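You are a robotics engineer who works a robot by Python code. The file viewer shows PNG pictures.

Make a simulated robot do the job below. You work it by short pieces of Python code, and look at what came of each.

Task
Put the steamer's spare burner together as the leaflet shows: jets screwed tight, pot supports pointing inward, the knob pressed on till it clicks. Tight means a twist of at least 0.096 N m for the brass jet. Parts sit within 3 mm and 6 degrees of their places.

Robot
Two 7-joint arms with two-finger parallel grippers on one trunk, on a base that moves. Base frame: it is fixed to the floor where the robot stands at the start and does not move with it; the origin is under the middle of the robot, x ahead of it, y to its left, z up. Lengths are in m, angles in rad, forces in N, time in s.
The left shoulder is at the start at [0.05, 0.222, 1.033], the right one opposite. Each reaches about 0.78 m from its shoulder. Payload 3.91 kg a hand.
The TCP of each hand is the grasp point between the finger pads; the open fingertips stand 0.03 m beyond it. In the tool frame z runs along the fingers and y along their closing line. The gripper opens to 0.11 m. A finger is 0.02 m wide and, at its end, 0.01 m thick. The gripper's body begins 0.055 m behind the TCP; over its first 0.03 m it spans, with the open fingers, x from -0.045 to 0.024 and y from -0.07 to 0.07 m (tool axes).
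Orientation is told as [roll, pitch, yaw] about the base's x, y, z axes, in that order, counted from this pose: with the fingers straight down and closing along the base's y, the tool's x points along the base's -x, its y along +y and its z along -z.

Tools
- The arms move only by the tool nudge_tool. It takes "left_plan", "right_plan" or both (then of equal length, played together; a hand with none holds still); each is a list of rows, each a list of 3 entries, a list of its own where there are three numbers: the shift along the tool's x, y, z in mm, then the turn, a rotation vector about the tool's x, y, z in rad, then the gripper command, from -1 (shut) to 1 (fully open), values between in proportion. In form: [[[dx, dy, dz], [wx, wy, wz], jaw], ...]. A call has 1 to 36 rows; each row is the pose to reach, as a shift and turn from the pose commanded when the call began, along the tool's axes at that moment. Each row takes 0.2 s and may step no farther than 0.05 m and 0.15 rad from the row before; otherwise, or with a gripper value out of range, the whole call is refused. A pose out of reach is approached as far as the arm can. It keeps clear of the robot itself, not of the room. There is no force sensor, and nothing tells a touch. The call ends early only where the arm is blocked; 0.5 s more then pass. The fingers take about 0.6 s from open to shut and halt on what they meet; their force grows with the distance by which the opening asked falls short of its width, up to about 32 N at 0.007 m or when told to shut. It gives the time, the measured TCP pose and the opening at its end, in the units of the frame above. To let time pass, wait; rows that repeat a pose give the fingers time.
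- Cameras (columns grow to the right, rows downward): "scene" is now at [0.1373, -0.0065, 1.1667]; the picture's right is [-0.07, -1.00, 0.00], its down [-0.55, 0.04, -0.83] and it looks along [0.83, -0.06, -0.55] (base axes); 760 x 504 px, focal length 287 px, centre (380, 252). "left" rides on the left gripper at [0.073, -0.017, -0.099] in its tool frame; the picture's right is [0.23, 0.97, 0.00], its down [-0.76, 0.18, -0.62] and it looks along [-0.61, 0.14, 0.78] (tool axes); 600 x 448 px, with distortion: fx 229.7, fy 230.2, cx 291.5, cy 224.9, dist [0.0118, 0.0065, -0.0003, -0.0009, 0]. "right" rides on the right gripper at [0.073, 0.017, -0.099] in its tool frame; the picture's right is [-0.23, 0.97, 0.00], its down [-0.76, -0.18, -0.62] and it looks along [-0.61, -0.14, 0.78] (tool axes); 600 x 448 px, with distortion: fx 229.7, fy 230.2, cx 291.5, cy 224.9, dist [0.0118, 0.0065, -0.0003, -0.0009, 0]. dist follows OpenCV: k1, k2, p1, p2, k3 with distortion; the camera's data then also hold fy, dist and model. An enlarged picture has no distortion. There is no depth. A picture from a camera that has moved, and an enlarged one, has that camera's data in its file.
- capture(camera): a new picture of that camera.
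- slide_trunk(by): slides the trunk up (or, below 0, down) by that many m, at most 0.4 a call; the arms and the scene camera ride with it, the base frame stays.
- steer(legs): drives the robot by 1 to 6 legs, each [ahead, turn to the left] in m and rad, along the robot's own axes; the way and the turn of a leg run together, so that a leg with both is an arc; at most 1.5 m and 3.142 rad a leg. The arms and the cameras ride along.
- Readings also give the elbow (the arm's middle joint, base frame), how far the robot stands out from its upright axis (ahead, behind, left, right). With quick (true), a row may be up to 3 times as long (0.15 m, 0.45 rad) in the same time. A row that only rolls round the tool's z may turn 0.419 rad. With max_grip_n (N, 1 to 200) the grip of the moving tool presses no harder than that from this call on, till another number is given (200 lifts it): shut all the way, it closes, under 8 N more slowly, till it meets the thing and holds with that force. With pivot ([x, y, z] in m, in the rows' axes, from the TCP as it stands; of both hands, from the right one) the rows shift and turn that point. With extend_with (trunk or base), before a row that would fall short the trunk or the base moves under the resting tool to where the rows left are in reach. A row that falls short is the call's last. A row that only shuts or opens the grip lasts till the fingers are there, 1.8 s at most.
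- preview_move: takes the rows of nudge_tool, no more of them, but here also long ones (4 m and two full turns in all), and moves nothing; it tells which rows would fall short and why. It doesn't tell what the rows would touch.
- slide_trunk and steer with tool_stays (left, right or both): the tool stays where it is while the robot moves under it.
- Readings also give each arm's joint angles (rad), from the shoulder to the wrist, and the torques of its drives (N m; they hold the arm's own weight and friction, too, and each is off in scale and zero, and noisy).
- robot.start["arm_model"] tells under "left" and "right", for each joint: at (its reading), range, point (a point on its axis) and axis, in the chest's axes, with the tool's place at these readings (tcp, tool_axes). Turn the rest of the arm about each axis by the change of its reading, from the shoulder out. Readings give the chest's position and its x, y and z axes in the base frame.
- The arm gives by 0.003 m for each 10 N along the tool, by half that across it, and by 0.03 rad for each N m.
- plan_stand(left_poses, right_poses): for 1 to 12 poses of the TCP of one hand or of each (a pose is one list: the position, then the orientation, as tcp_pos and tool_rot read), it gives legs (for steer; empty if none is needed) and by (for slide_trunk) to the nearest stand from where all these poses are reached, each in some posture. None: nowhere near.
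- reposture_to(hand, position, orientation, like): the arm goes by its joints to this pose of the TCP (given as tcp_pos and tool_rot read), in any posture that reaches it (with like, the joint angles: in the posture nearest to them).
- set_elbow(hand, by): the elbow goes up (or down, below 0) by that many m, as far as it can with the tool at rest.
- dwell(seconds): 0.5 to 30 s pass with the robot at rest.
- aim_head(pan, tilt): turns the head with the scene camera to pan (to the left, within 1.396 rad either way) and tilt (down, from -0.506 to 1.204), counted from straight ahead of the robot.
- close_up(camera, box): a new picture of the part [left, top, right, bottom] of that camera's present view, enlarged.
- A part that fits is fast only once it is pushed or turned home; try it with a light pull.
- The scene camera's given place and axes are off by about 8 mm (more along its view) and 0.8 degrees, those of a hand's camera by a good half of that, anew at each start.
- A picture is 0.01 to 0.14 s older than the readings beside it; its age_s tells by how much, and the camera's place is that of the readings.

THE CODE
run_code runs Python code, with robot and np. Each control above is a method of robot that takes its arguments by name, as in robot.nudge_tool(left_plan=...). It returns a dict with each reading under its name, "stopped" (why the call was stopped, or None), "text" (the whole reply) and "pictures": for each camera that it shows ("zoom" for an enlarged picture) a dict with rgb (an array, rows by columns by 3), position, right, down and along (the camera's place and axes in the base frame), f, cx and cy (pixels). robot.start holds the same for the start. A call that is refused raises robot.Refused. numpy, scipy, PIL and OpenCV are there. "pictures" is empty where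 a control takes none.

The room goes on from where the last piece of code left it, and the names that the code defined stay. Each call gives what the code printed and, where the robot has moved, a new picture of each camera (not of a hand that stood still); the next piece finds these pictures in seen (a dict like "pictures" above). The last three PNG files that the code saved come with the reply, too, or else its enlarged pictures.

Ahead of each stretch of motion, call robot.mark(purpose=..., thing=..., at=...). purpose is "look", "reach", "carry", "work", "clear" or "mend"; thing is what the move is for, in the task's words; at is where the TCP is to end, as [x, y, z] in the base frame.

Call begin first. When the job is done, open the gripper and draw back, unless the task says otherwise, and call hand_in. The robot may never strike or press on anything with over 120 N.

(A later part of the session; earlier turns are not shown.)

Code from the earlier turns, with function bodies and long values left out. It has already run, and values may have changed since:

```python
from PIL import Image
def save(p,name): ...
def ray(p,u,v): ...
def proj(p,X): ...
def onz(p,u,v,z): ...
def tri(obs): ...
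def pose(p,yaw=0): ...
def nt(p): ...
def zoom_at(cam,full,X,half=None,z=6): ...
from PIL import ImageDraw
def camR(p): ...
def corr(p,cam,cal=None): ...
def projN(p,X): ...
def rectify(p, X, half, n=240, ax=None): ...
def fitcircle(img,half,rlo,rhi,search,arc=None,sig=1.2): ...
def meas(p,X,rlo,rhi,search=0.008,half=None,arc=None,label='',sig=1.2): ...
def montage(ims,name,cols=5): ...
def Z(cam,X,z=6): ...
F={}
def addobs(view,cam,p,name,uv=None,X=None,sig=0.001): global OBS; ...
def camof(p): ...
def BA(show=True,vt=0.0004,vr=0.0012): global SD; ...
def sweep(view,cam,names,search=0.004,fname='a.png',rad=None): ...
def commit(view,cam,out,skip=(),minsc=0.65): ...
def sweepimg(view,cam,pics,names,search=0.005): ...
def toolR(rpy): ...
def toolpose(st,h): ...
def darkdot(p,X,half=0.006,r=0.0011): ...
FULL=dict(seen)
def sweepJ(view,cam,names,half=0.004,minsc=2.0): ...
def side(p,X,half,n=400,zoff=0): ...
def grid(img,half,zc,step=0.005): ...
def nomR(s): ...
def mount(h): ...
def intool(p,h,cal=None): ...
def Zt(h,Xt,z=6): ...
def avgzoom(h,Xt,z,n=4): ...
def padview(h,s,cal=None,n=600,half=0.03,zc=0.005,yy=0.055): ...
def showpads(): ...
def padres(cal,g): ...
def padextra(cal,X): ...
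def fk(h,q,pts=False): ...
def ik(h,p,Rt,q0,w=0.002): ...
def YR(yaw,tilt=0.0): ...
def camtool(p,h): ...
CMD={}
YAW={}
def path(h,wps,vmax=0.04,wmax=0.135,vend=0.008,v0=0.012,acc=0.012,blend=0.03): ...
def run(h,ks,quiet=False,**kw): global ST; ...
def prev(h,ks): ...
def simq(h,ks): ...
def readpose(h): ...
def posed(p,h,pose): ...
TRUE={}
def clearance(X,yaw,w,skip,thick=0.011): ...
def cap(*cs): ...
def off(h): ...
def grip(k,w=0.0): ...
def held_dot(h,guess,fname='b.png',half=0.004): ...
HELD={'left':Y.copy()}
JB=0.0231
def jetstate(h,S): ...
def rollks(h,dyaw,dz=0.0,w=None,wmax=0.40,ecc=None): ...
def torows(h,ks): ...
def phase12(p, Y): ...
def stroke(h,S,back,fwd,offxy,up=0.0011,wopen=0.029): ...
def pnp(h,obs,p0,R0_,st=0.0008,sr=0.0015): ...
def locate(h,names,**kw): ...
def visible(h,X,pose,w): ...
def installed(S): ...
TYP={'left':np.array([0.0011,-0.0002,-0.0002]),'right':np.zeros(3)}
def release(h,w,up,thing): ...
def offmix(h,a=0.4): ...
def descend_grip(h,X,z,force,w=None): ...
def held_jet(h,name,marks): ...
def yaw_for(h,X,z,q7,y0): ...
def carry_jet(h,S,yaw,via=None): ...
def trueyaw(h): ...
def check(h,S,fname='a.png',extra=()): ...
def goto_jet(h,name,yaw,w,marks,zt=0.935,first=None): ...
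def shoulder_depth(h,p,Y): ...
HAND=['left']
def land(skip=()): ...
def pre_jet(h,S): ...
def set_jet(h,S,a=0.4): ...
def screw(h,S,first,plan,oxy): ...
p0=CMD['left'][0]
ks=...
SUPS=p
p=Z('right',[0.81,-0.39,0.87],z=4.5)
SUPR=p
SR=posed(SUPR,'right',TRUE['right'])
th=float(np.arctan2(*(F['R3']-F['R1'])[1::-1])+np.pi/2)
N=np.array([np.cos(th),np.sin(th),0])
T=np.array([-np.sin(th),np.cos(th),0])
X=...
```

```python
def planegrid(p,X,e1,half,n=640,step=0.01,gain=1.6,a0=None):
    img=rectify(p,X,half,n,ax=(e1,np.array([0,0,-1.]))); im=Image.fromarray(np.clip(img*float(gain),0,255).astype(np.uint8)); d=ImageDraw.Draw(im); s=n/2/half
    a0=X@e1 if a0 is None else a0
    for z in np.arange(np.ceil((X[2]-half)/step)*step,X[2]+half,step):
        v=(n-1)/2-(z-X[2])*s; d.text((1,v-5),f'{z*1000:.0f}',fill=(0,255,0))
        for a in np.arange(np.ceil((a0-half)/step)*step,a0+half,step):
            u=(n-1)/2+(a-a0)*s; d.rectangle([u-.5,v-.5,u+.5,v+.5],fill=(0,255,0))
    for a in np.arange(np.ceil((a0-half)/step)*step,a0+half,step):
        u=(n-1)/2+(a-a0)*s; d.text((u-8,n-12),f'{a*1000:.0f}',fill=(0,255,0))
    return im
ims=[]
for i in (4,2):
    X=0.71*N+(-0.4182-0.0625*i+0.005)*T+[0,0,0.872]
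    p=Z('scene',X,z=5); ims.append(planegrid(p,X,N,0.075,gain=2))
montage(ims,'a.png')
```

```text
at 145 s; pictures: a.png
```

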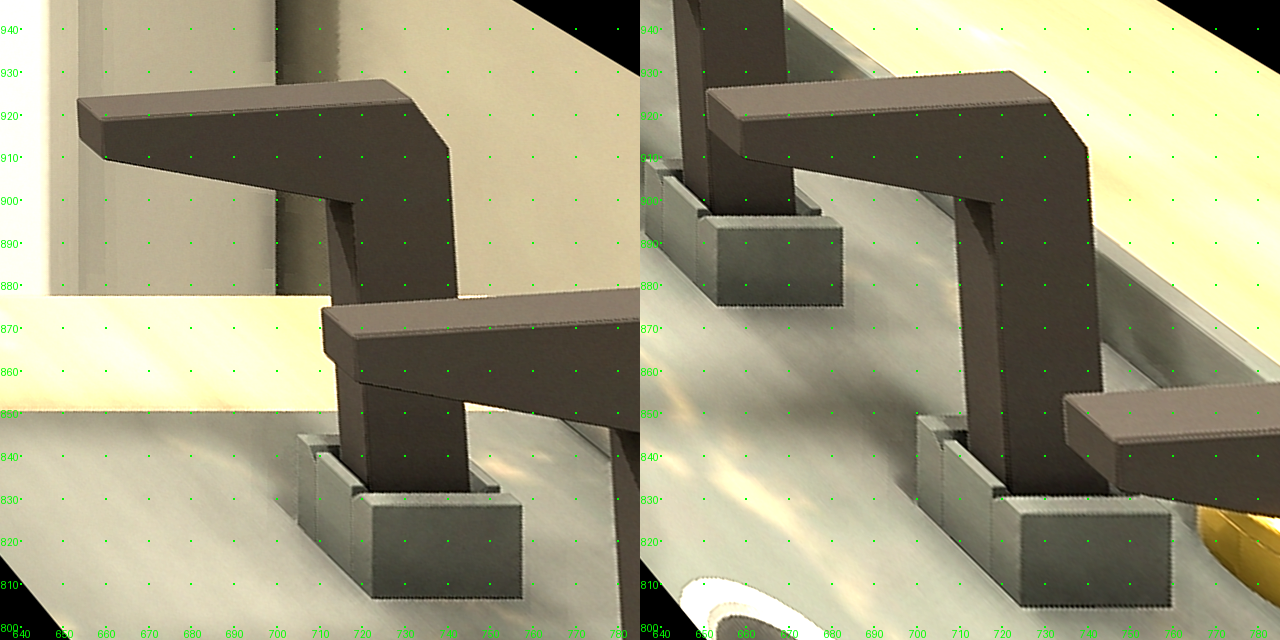

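```python
p1,R1=TRUE['left']
p=Z('scene',p1+R1@[0.02,0,-0.07],z=3.3); im=Image.fromarray(np.clip(p['rgb']*1.8,0,255).astype(np.uint8)); d=ImageDraw.Draw(im)
def box(d,p,pose,lo,hi,col):
    import itertools
    C=[np.array(c) for c in itertools.product(*zip(lo,hi))]
    for a,b in itertools.combinations(C,2):
        if (a!=b).sum()==1: d.line([*proj(p,pose[0]+pose[1]@a),*proj(p,pose[0]+pose[1]@b)],fill=col)
box(d,p,TRUE['left'],(-.045,-.07,-.085),(.024,.07,-.055),(255,0,0))
t,M=mount('left'); cp=(p1+R1@t,R1@M); box(d,p,cp,(-.015,-.012,-.022),(.015,.012,0),(0,255,0))
im.save('a.png')
ks=path('right',[dict(p=[*F['J4'][:2],0.96],yaw=0.5,w=0.04,b=0.08),dict(p=[*F['J4'][:2],0.873],yaw=0.5,w=0.033)])
print(simq('right',ks))
for S in ('S3','S4'): print(S,yaw_for('right',F[S],0.91,-2.8,0.5))
for y in (0,0.3,0.6,0.9): print(y,clearance(F['J4'],y,0.033,['J4']))
```

```text
(array([ 1.5683,  1.1031, -1.7841,  2.0825, -1.6787,  1.3836, -2.4523]), np.float64(9.403397598107511e-07))
S3 1.198042980382501
S4 0.9075609054037401
0 (np.float64(23.0), 'CE')
0.3 (np.float64(25.5), 'CE')
0.6 (np.float64(29.4), 'T4')
0.9 (np.float64(24.4), 'T4')
at 145 s; pictures: a.png
```

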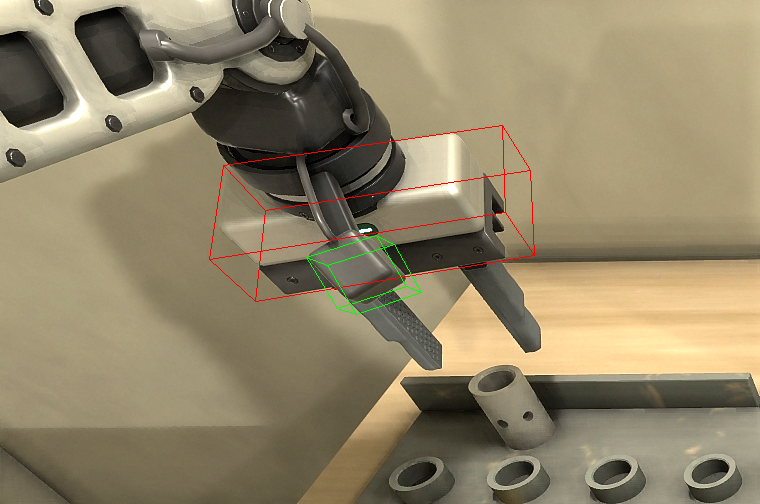

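```python
HAND[0]='right'
X=F['J4']; robot.mark(purpose='reach',thing='jet',at=[*X[:2],0.8425])
ks=path('right',[dict(p=[*X[:2],0.96],yaw=0.6,w=0.04,b=0.09),dict(p=[*X[:2],0.873],yaw=0.65,w=0.034,v=0.025)],vend=0.003)
run('right',ks)
locate('right',['J4','T4','T5','CE','CD','V','S3','S4'],search=0.004)
```

```text
t=148.1 rows=13 cmd=[ 0.6291 -0.3535  0.873   0.65    0.      0.034 ] err mm=[ 0.6 -1.2  2. ] mrad=[ 0. -2. -2.] w=0.0342
   q=[1.609, 1.103, -1.834, 2.082, -1.672, 1.361, -2.604] tau=[9.37, -1.04, 5.79, 0.92, 0.15, 0.0, 0.08]
locate right: true-read mm [-0.1  0.5 -0. ] true-cmd mm [ 0.3  -1.09  1.52] mrad [-1.  -2.   2.3] {'J4': 0.01, 'CE': 0.13, 'CD': 0.2}
at 148 s; pictures: scene, right, a.png
```

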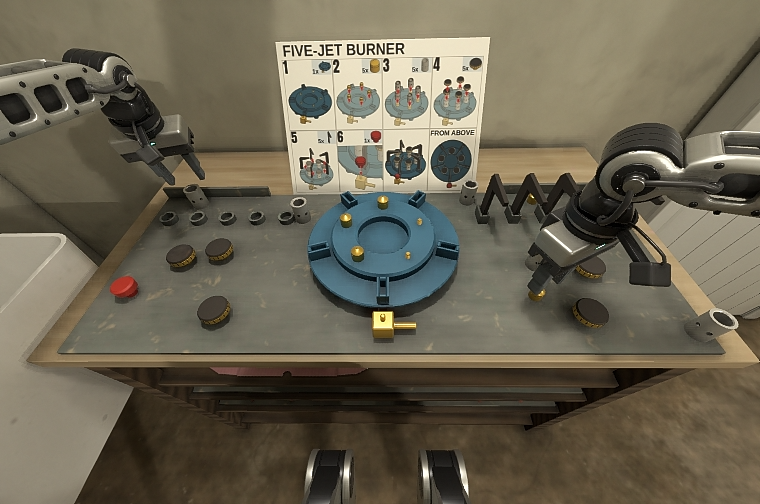

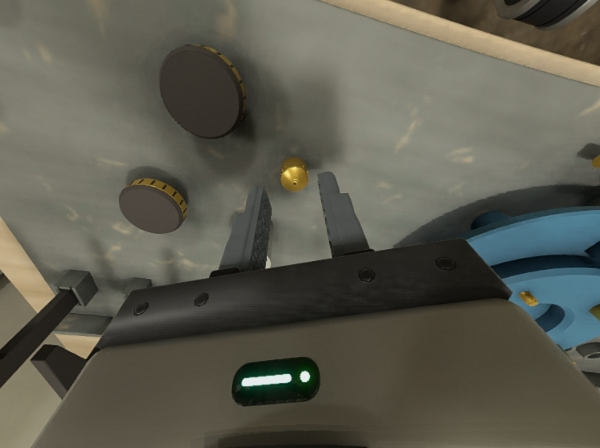

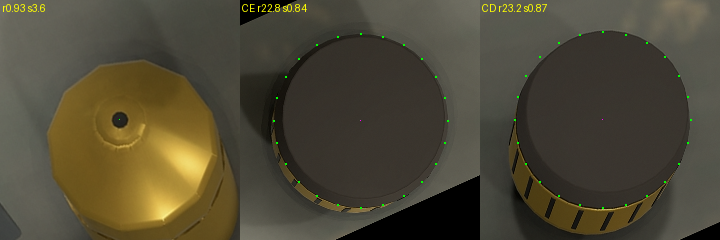

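```python
TYP['right']=np.array([0.0002,-0.0005,0.0002])
descend_grip('right',F['J4'],0.8428,26)
locate('right',['CE','CD','V','S3','S4'],search=0.004)
Xt=TRUE['right'][1].T@(F['J4']-TRUE['right'][0]); p,Y,sc,im=held_dot('right',Xt); print(Xt*1000,Y*1000,sc,phase12(p,Y)); save(p,'b.png')
```

```text
t=149.8 rows=4 cmd=[ 0.6289 -0.3527  0.8421  0.65    0.      0.    ] err mm=[ 0.5 -1.2 -0.1] mrad=[ 0. -2. -2.] w=0.0199
   q=[1.574, 1.075, -1.904, 2.056, -1.73, 1.278, -2.588] tau=[9.2, -0.49, 5.7, 1.25, 0.12, 0.01, 0.02]
locate right: true-read mm [ 0.2 -0.1  0.2] true-cmd mm [ 0.02 -0.97  0.14] mrad [-0.2 -2.4  3.6] {'CE': 0.21, 'CD': 0.4}
[-0.302   0.0718  9.9858] [0.2405 0.1939 9.9858] 3.515101289009665 (np.float64(28.0), np.float64(9.8), 5.5, 0.69)
at 150 s; pictures: scene, right, a.png, b.png
```

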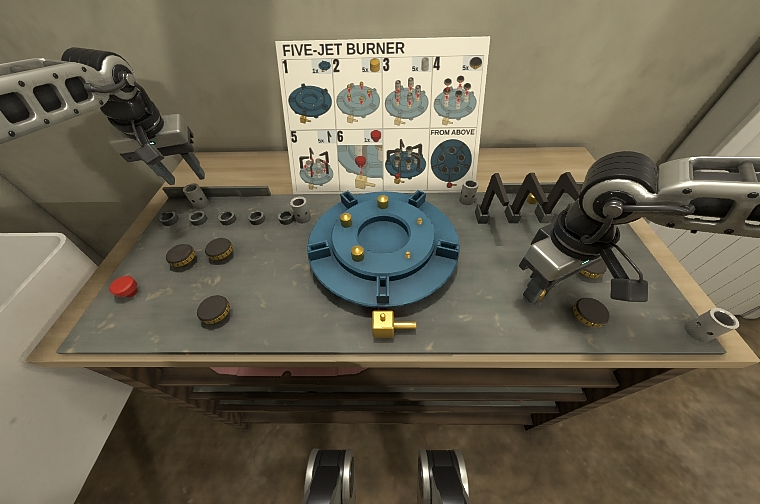

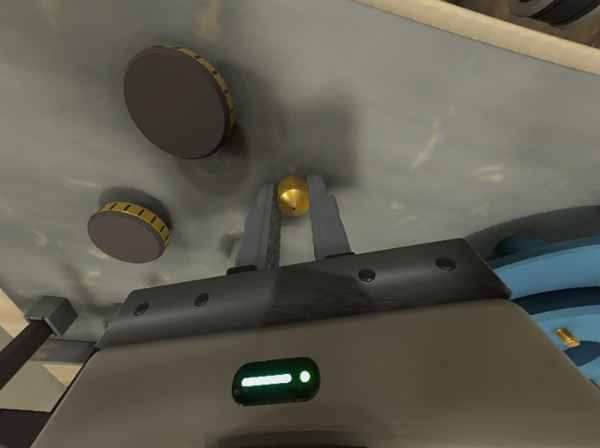

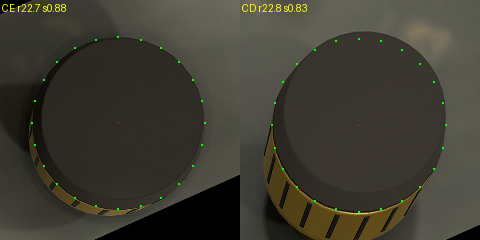

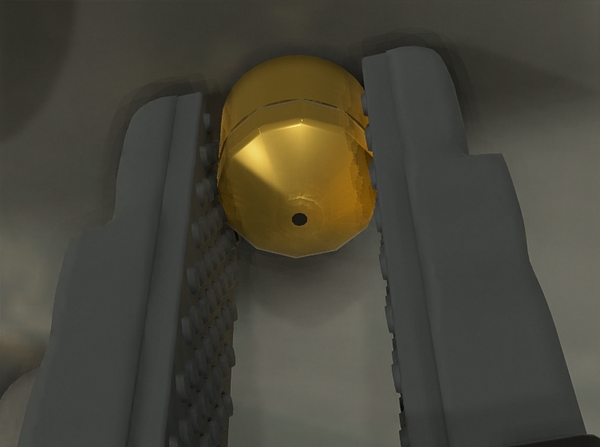

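```python
def phaseview(p,Y,ph,rr,dz):
    img=rectify(p,Y+[0,0,dz],0.013,n=390,ax=(np.array([1.,0,0]),np.array([0,1.,0]))); s=390/0.026
    im=Image.fromarray(np.clip(img*1.5,0,255).astype(np.uint8)); d=ImageDraw.Draw(im)
    for k in range(12):
        a=np.radians(ph+15+30*k); r_=rr/np.cos(np.pi/12)*s; x,y=194.5+r_*np.cos(a),194.5+r_*np.sin(a); d.ellipse([x-2,y-2,x+2,y+2],fill=(0,255,0))
    return im
montage([phaseview(p,Y,28,0.0098,0.0055),phaseview(p,Y,28,0.0102,0.0062)],'a.png')
```

```text
at 150 s; pictures: a.png
```

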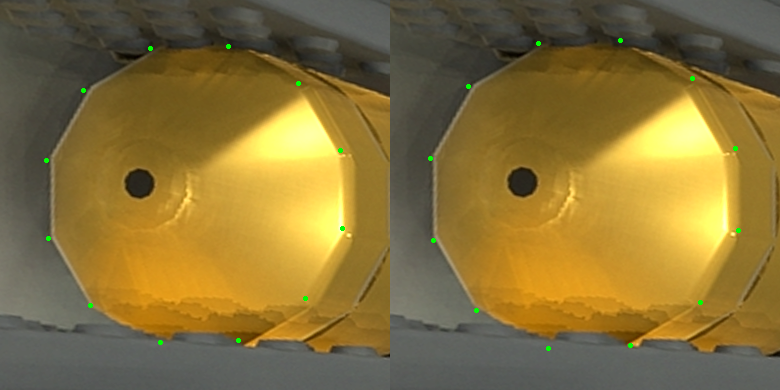

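```python
c=intool(FULL['right'],'right')['position']; HELD['right']=c+(Y-c)*(0.0104-c[2])/(Y[2]-c[2]); print(HELD['right']*1000); del F['J4']
y=yaw_for('right',F['S4'],0.91,-2.82,0.8); print('yaw',y)
p=carry_jet('right','S4',y); save(p,'b.png')
```

```text
[-0.0377  0.1372 10.4   ]
yaw 0.9273030390994987
t=152.5 rows=11 cmd=[ 0.7121 -0.1451  0.9114  0.9273  0.      0.    ] err mm=[-0.2 -2.6  1. ] mrad=[-1. -3.  1.] w=0.0197
   q=[1.644, 0.349, -1.752, 1.412, -1.48, 1.428, -2.82] tau=[14.28, -0.75, 6.24, -0.35, 0.13, -0.02, 0.03]
locate right: true-read mm [ 0.6 -0.5  1. ] true-cmd mm [ 0.72 -3.17  1.29] mrad [-1.7 -3.   2.5] {'JS2': 0.03, 'S3': 0.02, 'T3': 0.03}
tip in tool [-0.05  0.13 10.4 ] 3.4
jet bottom - stud top (mm) [ 0.64 -2.73  8.09]
at 152 s; pictures: scene, right, a.png, b.png
```

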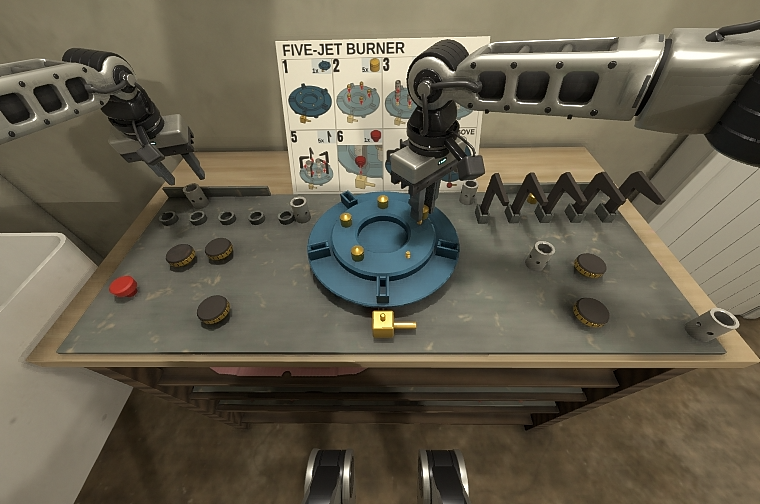

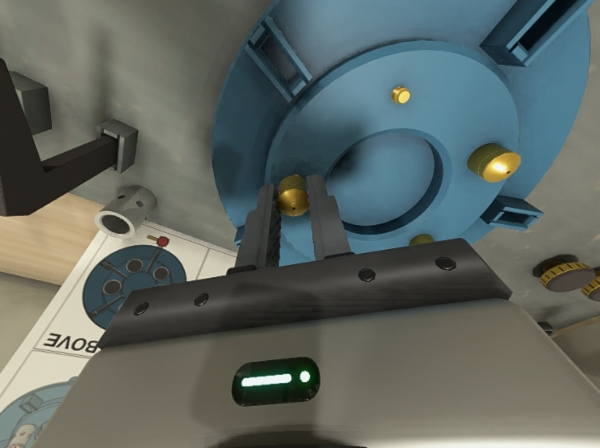

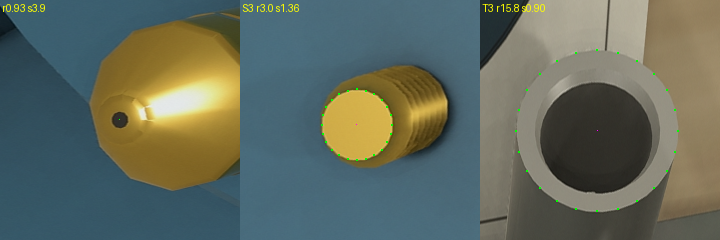

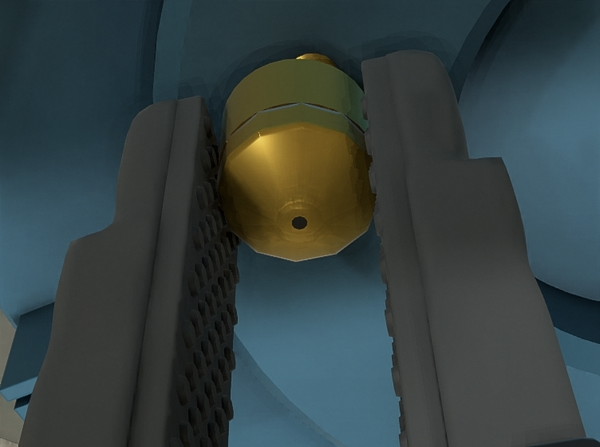

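```python
d=pre_jet('right','S4'); assert np.linalg.norm(d[:2])<0.0025
d=set_jet('right','S4',a=0.8)
```

```text
t=153.5 rows=3 cmd=[ 0.7118 -0.1438  0.9053  0.9273  0.      0.    ] err mm=[-0.1 -1.8  0.5] mrad=[-0. -2.  1.] w=0.0197
   q=[1.63, 0.337, -1.758, 1.396, -1.487, 1.417, -2.822] tau=[14.43, -0.75, 6.08, -0.16, 0.08, -0.05, 0.03]
locate right: true-read mm [ 1.  -0.6  1.2] true-cmd mm [ 1.15 -1.32  0.48] mrad [-0.9 -2.7  1.8] {'JS2': 0.03, 'S3': 0.03, 'T3': 0.03}
jet bottom - stud top (mm) [0.78 0.49 1.23]
t=154.4 rows=3 cmd=[ 0.7113 -0.1444  0.897   0.9273  0.      0.    ] err mm=[ 0.3 -0.6  1.5] mrad=[-3. -4.  1.] w=0.0197
   q=[1.62, 0.337, -1.765, 1.4, -1.497, 1.407, -2.817] tau=[13.44, -0.23, 5.73, 0.34, 0.25, -0.27, -0.04]
locate right: true-read mm [ 0.4 -0.2  0.9] true-cmd mm [ 0.85 -1.08  1.71] mrad [-2.8 -3.7  1.6] {'JS2': 0.03, 'S3': 0.03, 'T3': 0.01}
tip in tool [ 0.06  0.08 10.4 ] 3.6
jet bottom - stud top (mm) [ 0.01 -0.02 -5.81]
phase (np.float64(0.0), np.float64(10.3), 6.5, 0.95) world 23.2
at 154 s; pictures: scene, right, a.png
```

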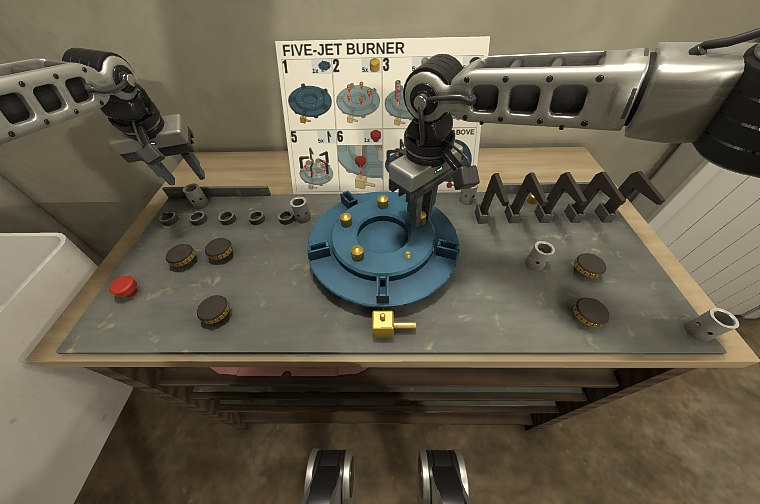

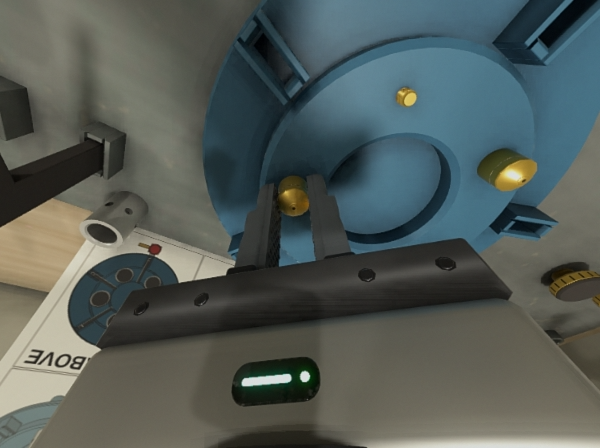

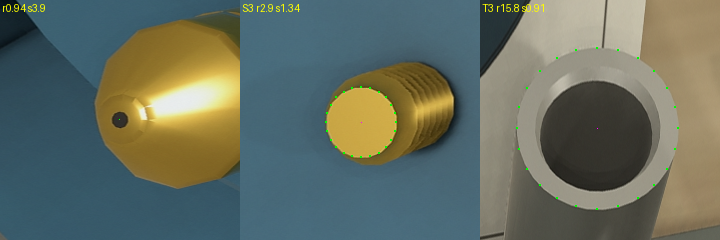

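```python
TYP['right']=np.array([0.0008,-0.0008,0.0003])
p=screw('right','S4',5.65,[(5.65,5.65),(5.65,5.65),(5.4,2.7)],np.array([0.0009,-0.0008])); save(p,'b.png')
```

```text
t=157.8 rows=15 cmd=[ 0.7114 -0.1444  0.8961 -4.7227  0.      0.    ] err mm=[ 0.5 -0.9  0.8] mrad=[-2. -2. -2.] w=0.0197
   q=[1.772, 0.291, -1.997, 1.401, -1.309, 1.25, 2.81] tau=[13.78, -2.02, 5.73, 0.23, 0.73, -0.09, 0.07]
locate right: true-read mm [-0.2 -0.6 -0.3] true-cmd mm [ 0.56 -1.43  0.92] mrad [-1.9 -2.  -3.4] {'S3': 0.01}
tip in tool [-0.41  0.03 11.07] sc 3.6 side miss 0.28 bottom-studtop -8.18 phase 0.0 world phase 29.2 start 23.2
t=165.7 rows=32 cmd=[ 0.7113 -0.1447  0.8964 -4.7227  0.      0.    ] err mm=[ 0.5 -0.9 -0. ] mrad=[ 1. -5.  1.] w=0.0198
   q=[1.766, 0.293, -1.997, 1.403, -1.316, 1.246, 2.81] tau=[14.27, -0.05, 5.86, -0.59, 0.31, 0.04, -0.03]
locate right: true-read mm [-0.2  0.   0.1] true-cmd mm [ 0.22 -0.81 -0.44] mrad [ 0.3 -5.1 -0.1] {'S3': 0.0}
tip in tool [-0.17  0.1  10.97] sc 3.6 side miss 0.74 bottom-studtop -9.14 phase 24.0 world phase 5.4 start 23.2
   turned 11.3 expected -8.13
Traceback (most recent call last):
  File "code69", line 3, in <module>
    p=screw('right','S4',5.65,[(5.65,5.65),(5.65,5.65),(5.4,2.7)],np.array([0.0009,-0.0008])); save(p,'b.png')
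  File "code59", line 15, in screw
    assert abs(X[2]-JB-F[S][2]-exp)<0.001
           ^^^^^^^^^^^^^^^^^^^^^^^^^^^^^^
AssertionError
at 166 s; pictures: scene, right, a.png
```

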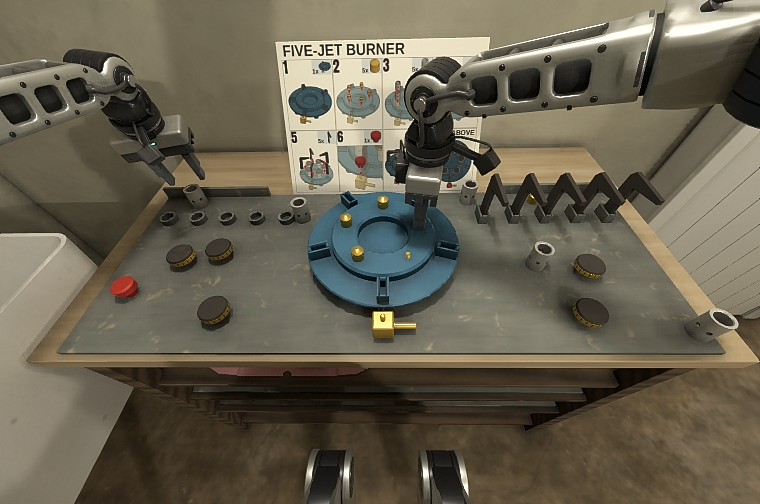

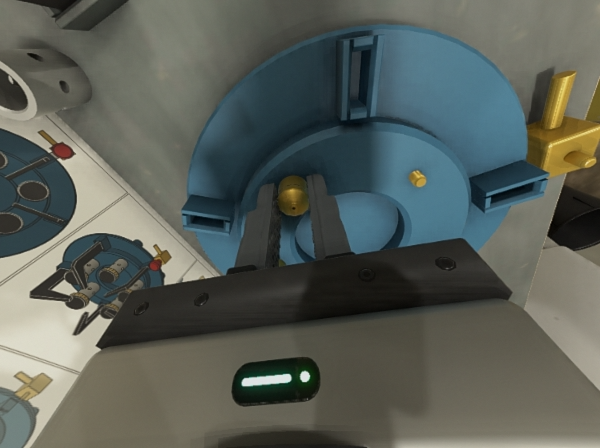

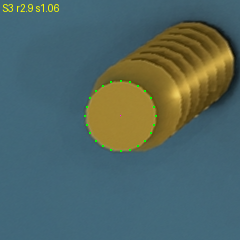

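```python
def screw_on(h,S,done,plan,oxy):
    for back,fwd in plan:
        ztip=F[S][2]+JB-0.00588-done/(2*np.pi)*0.00125
        up=(ztip+0.0107-TYP[h][2])-CMD[h][0][2]
        run(h,stroke(h,S,back,fwd,oxy,up=up)); done+=fwd
        p,X=check(h,S); exp=-0.00588-min(done,18.85)/(2*np.pi)*0.00125
        print('   turned',round(done,2),'expected',round(exp*1000,2))
        assert abs(X[2]-JB-F[S][2]-exp)<0.0018
    return p
p=screw_on('right','S4',11.3,[(5.65,5.65),(5.4,2.7)],np.array([0.0007,-0.0009])); save(p,'b.png')
```

```text
t=173.4 rows=32 cmd=[ 0.7115 -0.1446  0.8953 -4.7227  0.      0.    ] err mm=[ 0.8 -1.2 -0.2] mrad=[-2. -2. -0.] w=0.02
   q=[1.763, 0.297, -1.979, 1.4, -1.321, 1.267, 2.808] tau=[14.92, -0.4, 6.6, -0.6, 0.27, -0.7, 0.1]
locate right: true-read mm [-0.   0.5  0.4] true-cmd mm [ 0.08 -0.72 -0.88] mrad [-2.5 -0.7 -0.9] {'S3': 0.01}
tip in tool [-0.02  0.21 10.34] sc 3.5 side miss 0.84 bottom-studtop -10.07 phase 18.0 world phase 11.4 start 23.2
   turned 16.95 expected -9.25
t=179.8 rows=25 cmd=[ 0.7115 -0.1446  0.8948 -2.0227  0.      0.    ] err mm=[ 0.7 -0.7  0.1] mrad=[-1.  0.  4.] w=0.02
   q=[1.669, 0.323, -1.847, 1.395, -1.433, 1.349, 0.12] tau=[14.1, -0.15, 5.82, -0.05, 0.24, -0.01, 0.18]
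locate right: true-read mm [ 0.4 -0.9  0.7] true-cmd mm [ 0.74 -0.39  0.41] mrad [ 0.9 -0.9 15.2] {'JS0': 0.05, 'JS1': 0.02, 'JS2': 0.08, 'S3': 0.1, 'V': 0.7, 'T3': 0.03}
tip in tool [-0.48  0.15 10.74] sc 4.2 side miss 0.03 bottom-studtop -9.72 phase 11.0 world phase 24.0 start 23.2
   turned 19.65 expected -9.63
at 180 s; pictures: scene, right, a.png, b.png
```

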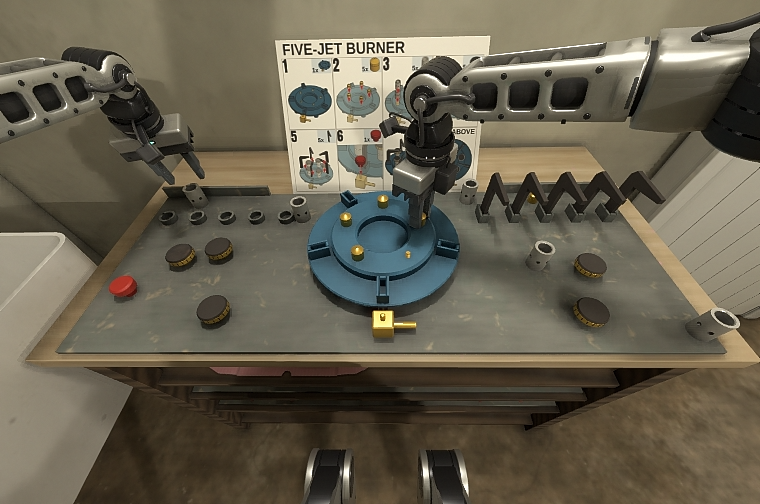

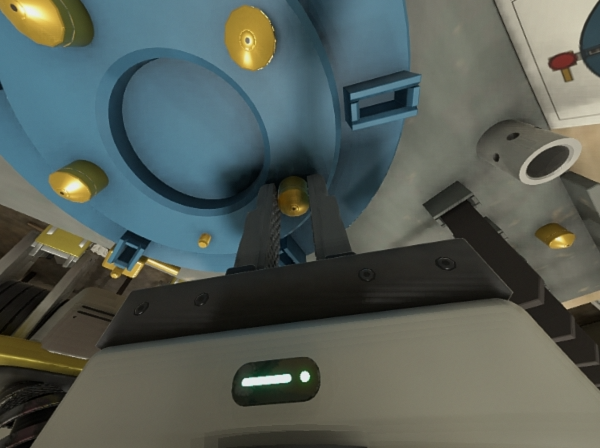

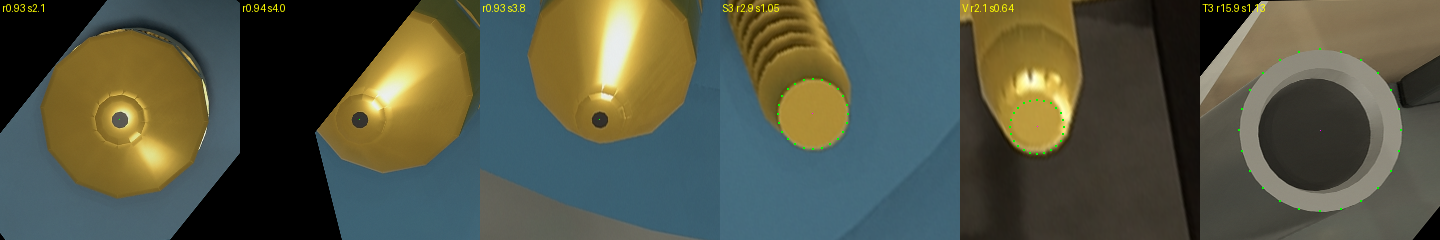

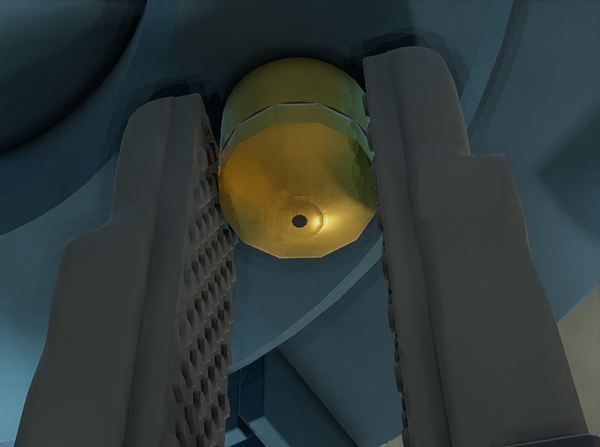

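```python
installed('S4')
release('right',0.033,0.03,'jet')
X=F['J5']; robot.mark(purpose='reach',thing='jet',at=[*X[:2],0.8428])
p0=CMD['right'][0]
ks=path('right',[dict(p=p0+[0.012,-0.018,0.06],yaw=YAW['right']+0.4,b=0.04),dict(p=[*X[:2],0.985],yaw=0.1,b=0.025),dict(p=[*X[:2],0.878]-TYP['right'],v=0.025)],wmax=0.145,vend=0.003)
prev('right',ks); print(simq('right',ks))
print(np.round([nt(k[:3]) for k in ks],3))
prev('right',ks+path('right',[dict(p=[*X[:2],0.8428],yaw=0.1)])[-1:])
```

```text
21 rows: every row is in reach
(array([ 1.5498,  0.4507, -1.8529,  0.5655, -1.3329,  1.4002, -2.945 ]), np.float64(1.0269909313236791e-06))
[[ 0.672 -0.282  0.934]
 [ 0.674 -0.287  0.949]
 [ 0.677 -0.294  0.969]
 [ 0.682 -0.306  0.982]
 [ 0.69  -0.324  0.985]
 [ 0.699 -0.343  0.985]
 [ 0.708 -0.363  0.985]
 [ 0.716 -0.382  0.985]
 [ 0.725 -0.402  0.985]
 [ 0.734 -0.421  0.985]
 [ 0.743 -0.441  0.985]
 [ 0.752 -0.46   0.985]
 [ 0.761 -0.48   0.985]
 [ 0.769 -0.499  0.985]
 [ 0.778 -0.519  0.985]
 [ 0.786 -0.537  0.979]
 [ 0.788 -0.54   0.953]
 [ 0.788 -0.54   0.929]
 [ 0.788 -0.54   0.906]
 [ 0.787 -0.54   0.886]
 [ 0.787 -0.54   0.878]]
22 rows: every row is in reach
at 181 s; pictures: scene, right
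```

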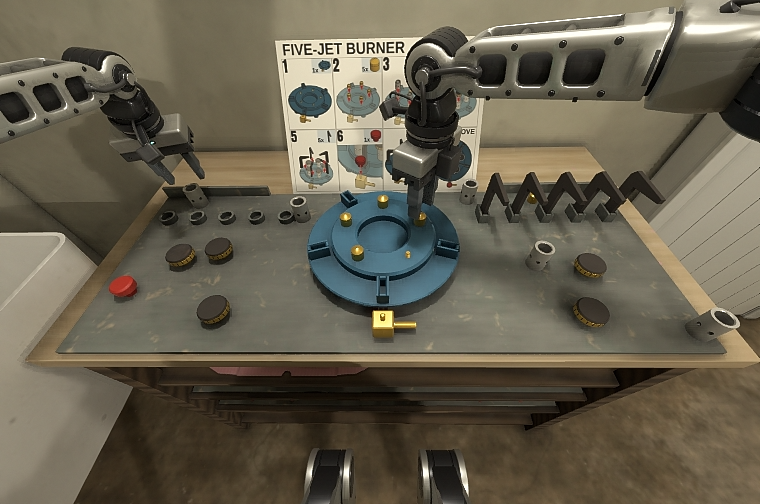

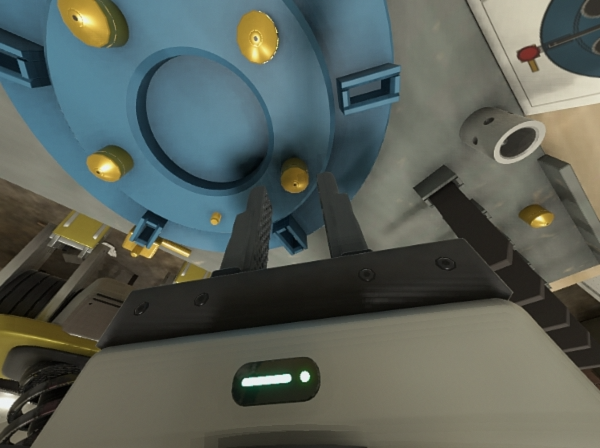

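```python
ks=path('right',[dict(p=p0+[0.012,-0.018,0.055],yaw=YAW['right']+0.4,b=0.04),dict(p=[*X[:2],0.98],yaw=0.06,b=0.025),dict(p=[*X[:2],0.878]-TYP['right'],v=0.025)],wmax=0.145,vend=0.003)
run('right',ks)
locate('right',['J5','T3','T4'],search=0.004)
p=posed(Zt('right',[0.01,0,0.03],z=2),'right',TRUE['right']); save(p,'b.png')
```

```text
t=185.5 rows=20 cmd=[ 0.8767 -0.3774  0.8777  0.06    0.      0.033 ] err mm=[ 1.  -1.2 -0.3] mrad=[ 0. -1.  0.] w=0.0327
   q=[1.504, 0.454, -1.686, 0.55, -1.48, 1.442, -2.906] tau=[16.47, 0.2, 3.33, 0.22, 0.06, -0.1, 0.08]
locate right: true-read mm [ 0.7 -0.3  1.1] true-cmd mm [ 1.39 -0.84  1.04] mrad [ 0.9 -0.9  0.2] {'J5': 0.02, 'T3': 0.01}
at 186 s; pictures: scene, right, a.png, b.png
```

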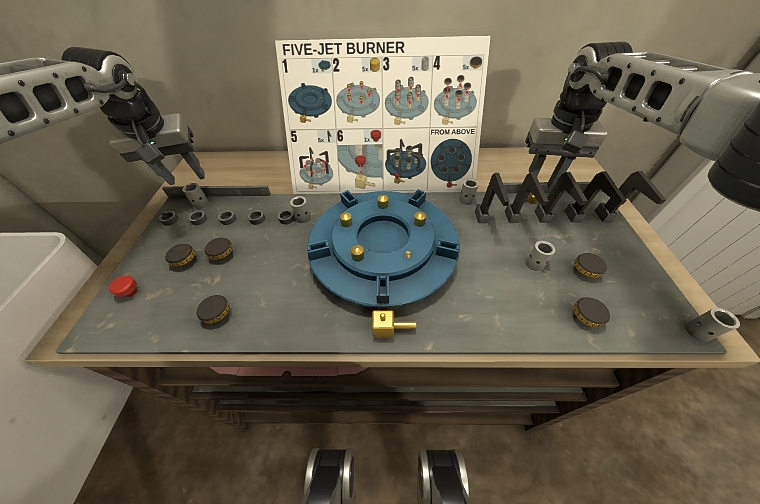

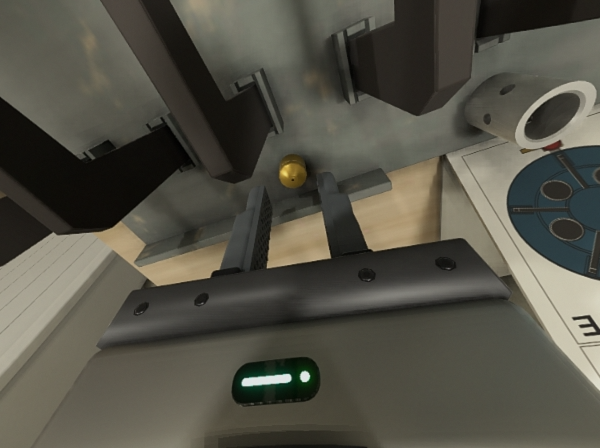

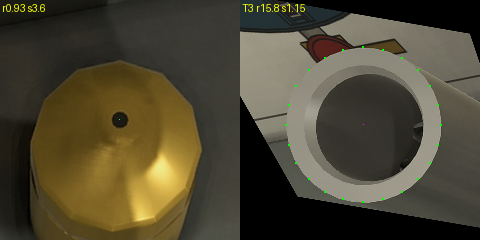

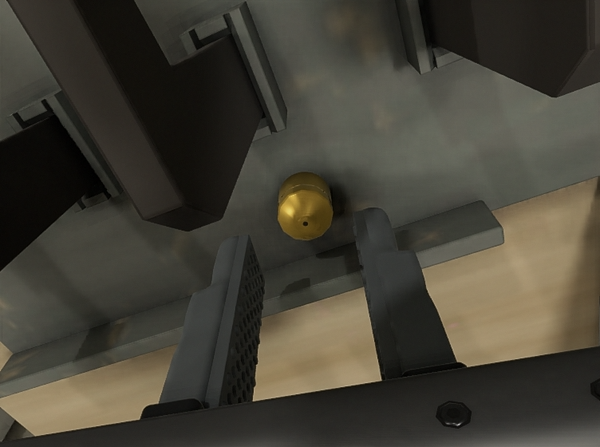

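```python
rail=nt(onz(p,420,220,0.809)); print('rail foot',rail); assert rail[0]>0.808
descend_grip('right',F['J5'],0.8432,26)
locate('right',['T3'],search=0.004)
Xt=TRUE['right'][1].T@(F['J5']-TRUE['right'][0]); p,Y,sc,im=held_dot('right',Xt); print(Xt*1000,Y*1000,sc,phase12(p,Y)); save(p,'b.png')
```

```text
rail foot [ 0.815  -0.4989  0.809 ]
t=187.4 rows=5 cmd=[ 0.8765 -0.3774  0.8426  0.06    0.      0.    ] err mm=[-1.  -1.5  1.3] mrad=[ 2. -1.  0.] w=0.02
   q=[1.438, 0.424, -1.682, 0.497, -1.48, 1.384, -2.929] tau=[16.35, 0.12, 3.32, -0.03, 0.1, 0.03, 0.04]
locate right: true-read mm [0. 0. 0.] true-cmd mm [-0.7  -0.94  0.4 ] mrad [ 2.  -0.7 -0.6] {}
[-1.7303 -0.0061 10.7748] [-0.551   0.185  10.7748] 3.63506264102363 (np.float64(21.0), np.float64(10.0), 6.0, 0.74)
at 187 s; pictures: scene, right, b.png
```

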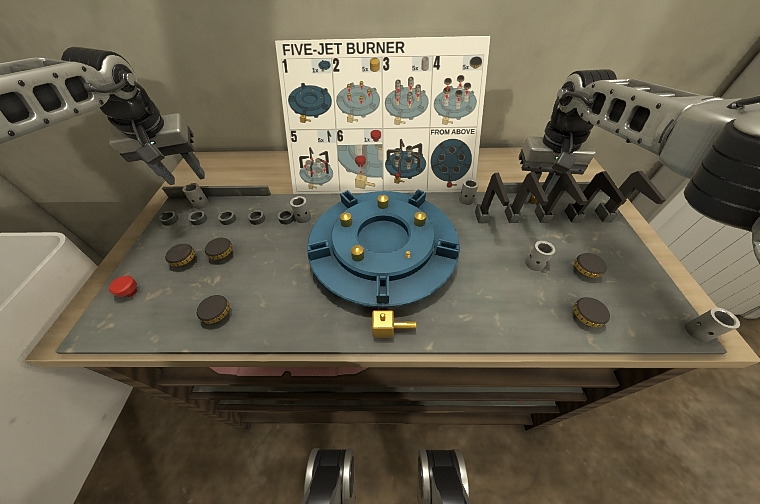

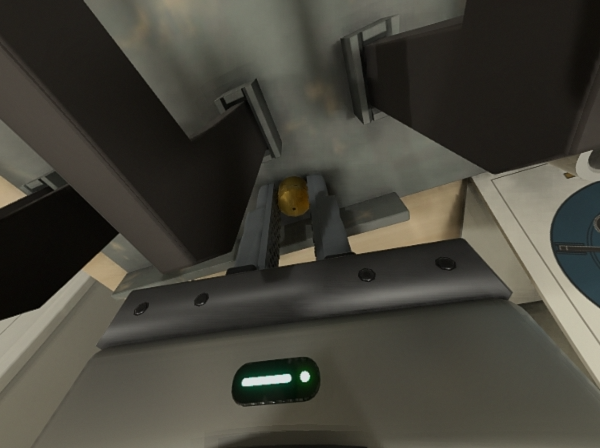

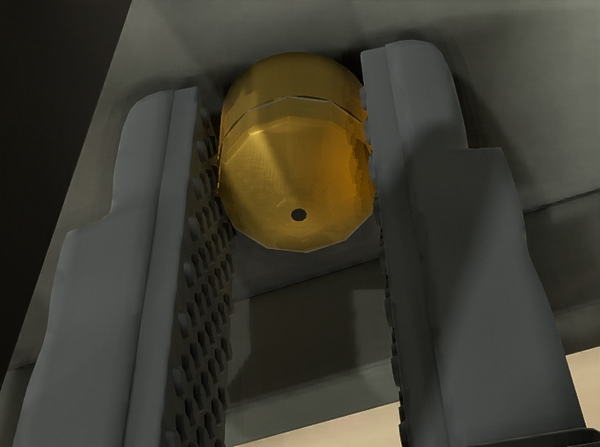

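```python
c=intool(FULL['right'],'right')['position']; HELD['right']=c+(Y-c)*(0.0111-c[2])/(Y[2]-c[2]); print(HELD['right']*1000); del F['J5']
p0=CMD['right'][0]
y=yaw_for('right',F['S3'],0.91,-2.82,0.8); print('yaw',y)
via=[dict(p=[p0[0],p0[1],0.985],b=0.02,v=0.03),dict(p=0.655*N-0.345*T+[0,0,0.985],yaw=y-0.25,b=0.04)]
p=carry_jet('right','S3',y,via=via); save(p,'b.png')
```

```text
[-0.7702  0.1408 11.1   ]
yaw 1.2192613653808302
t=191.2 rows=17 cmd=[ 0.6298 -0.1357  0.9119  1.2193  0.      0.    ] err mm=[-1.6 -0.7  0.7] mrad=[0. 1. 3.] w=0.02
   q=[1.625, 0.382, -1.709, 1.735, -1.539, 1.447, -2.819] tau=[13.07, -0.68, 6.12, 0.27, 0.07, -0.06, 0.07]
locate right: true-read mm [ 1.4 -0.4  0.9] true-cmd mm [ 0.01 -1.62  0.69] mrad [-0.8  1.7  5.6] {'JS4': 0.03, 'V': 0.01}
tip in tool [-0.79  0.14 11.1 ] 3.3
jet bottom - stud top (mm) [-0.84 -0.82  7.39]
at 191 s; pictures: scene, right, a.png, b.png
```

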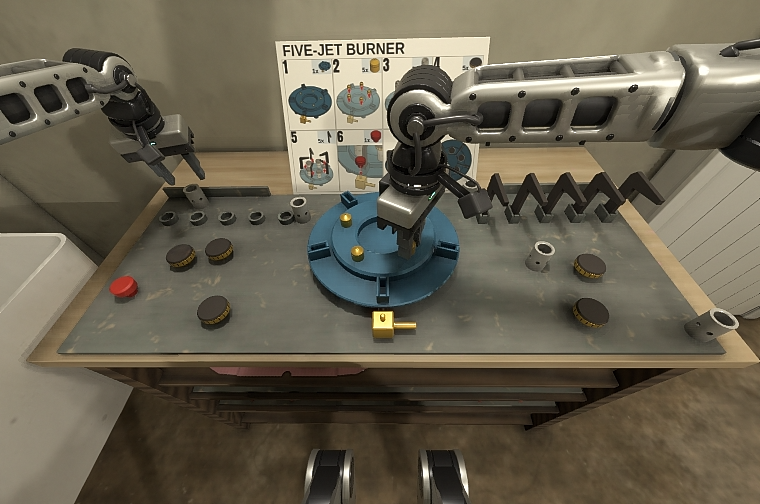

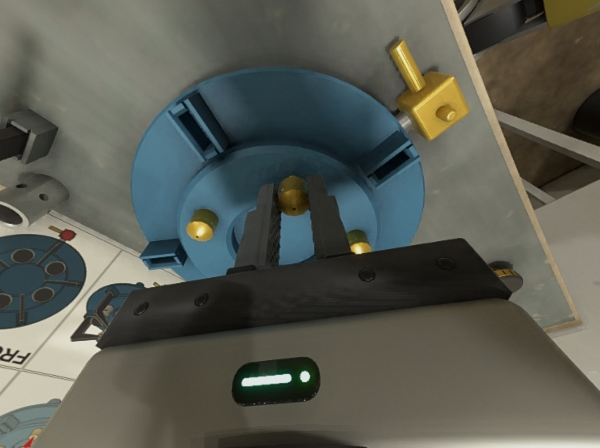

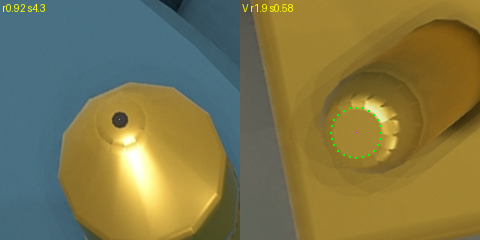

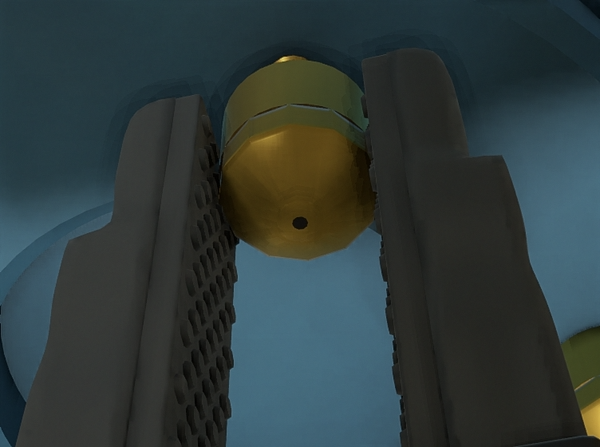

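```python
d=set_jet('right','S3',a=0.5)
assert np.linalg.norm(d[:2])<0.0008 and -0.0068<d[2]<-0.0050
robot.mark(purpose='work',thing='jet',at=[*F['S3'][:2],0.8945])
run('right',rollks('right',-5.65,dz=-0.0009,ecc=HELD['right'],wmax=0.41))
p,X=check('right','S3'); assert X[2]-JB-F['S3'][2]<-0.0064
p=screw_on('right','S3',5.65,[(5.65,5.65),(5.65,5.65),(5.4,2.7)],np.array([0.0006,-0.001])); save(p,'b.png')
```

```text
t=192.6 rows=5 cmd=[ 0.6301 -0.1353  0.8976  1.2193  0.      0.    ] err mm=[ 0.5 -0.4  1.5] mrad=[-2.  1.  1.] w=0.02
   q=[1.602, 0.377, -1.724, 1.723, -1.562, 1.429, -2.82] tau=[11.55, -1.6, 6.11, 0.3, 0.06, -0.63, 0.02]
locate right: true-read mm [ 0.4 -0.3  0.1] true-cmd mm [ 0.64 -1.27  1.86] mrad [-2.9  1.2  5.1] {'JS4': 0.01, 'V': 0.01}
tip in tool [-0.61  0.19 11.1 ] 3.5
jet bottom - stud top (mm) [ 0.19 -0.16 -5.73]
phase (np.float64(21.0), np.float64(10.2), 6.5, 0.77) world 19.2
t=196.2 rows=15 cmd=[ 0.6306 -0.1352  0.8967 -4.4307  0.      0.    ] err mm=[-0.7 -0.8  2.2] mrad=[ 0.  3. -2.] w=0.02
   q=[1.655, 0.368, -1.791, 1.719, -1.518, 1.374, 2.827] tau=[13.18, -0.23, 6.35, -0.14, -0.2, -0.3, 0.05]
locate right: true-read mm [ 1.2 -0.   0.2] true-cmd mm [ 0.56 -1.22  1.78] mrad [-0.6  2.6  3.7] {'JS0': 0.03, 'JS4': 0.03}
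tip in tool [-0.83  0.18 11.39] sc 3.7 side miss 0.07 bottom-studtop -7.0 phase 22.0 world phase 24.3 start 19.2
t=203.7 rows=32 cmd=[ 0.6301 -0.1347  0.8964 -4.4307  0.      0.    ] err mm=[-0.6 -0.9 -0.7] mrad=[-4. -3.  5.] w=0.02
   q=[1.662, 0.367, -1.789, 1.724, -1.517, 1.377, 2.829] tau=[12.42, -0.34, 6.38, 0.4, 0.28, 0.01, 0.1]
locate right: true-read mm [ 1.5 -0.2  1.1] true-cmd mm [ 0.84 -1.26  0.69] mrad [-3.7 -3.8  4.9] {'JS0': 0.01, 'JS4': 0.02}
tip in tool [-0.36  0.14 11.09] sc 3.7 side miss 0.05 bottom-studtop -8.13 phase 16.0 world phase 0.4 start 19.2
   turned 11.3 expected -8.13
t=211.5 rows=32 cmd=[ 0.6301 -0.1347  0.8952 -4.4307  0.      0.    ] err mm=[ 0.2 -0.9 -0.8] mrad=[-5. -2. -1.] w=0.0201
   q=[1.642, 0.367, -1.777, 1.721, -1.534, 1.388, 2.833] tau=[12.64, -1.69, 6.71, 0.13, 0.22, -0.45, 0.06]
locate right: true-read mm [ 1.2 -0.4  0.8] true-cmd mm [ 0.83 -1.12  0.24] mrad [-4.7 -2.7 19.7] {'JS0': 0.02, 'JS4': 0.04}
tip in tool [-0.23  0.15 10.44] sc 3.8 side miss 0.05 bottom-studtop -9.05 phase 8.0 world phase 9.3 start 19.2
   turned 16.95 expected -9.25
t=217.7 rows=25 cmd=[ 0.6301 -0.1347  0.8947 -1.7307  0.      0.    ] err mm=[-1.1 -1.1  0.5] mrad=[-1. -1.  3.] w=0.02
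   q=[1.609, 0.37, -1.745, 1.721, -1.562, 1.41, 0.133] tau=[12.49, -0.86, 6.54, 0.53, 0.29, -0.11, 0.11]
locate right: true-read mm [ 0.8 -0.5  0.2] true-cmd mm [ 0.27 -0.88  0.68] mrad [-1.5 -5.3 14.6] {'JS2': 0.11, 'JS4': 0.08, 'V': 0.25}
tip in tool [-0.06  0.24 11.19] sc 4.5 side miss 0.04 bottom-studtop -9.9 phase 3.0 world phase 18.7 start 19.2
   turned 19.65 expected -9.63
at 218 s; pictures: scene, right, a.png, b.png
```

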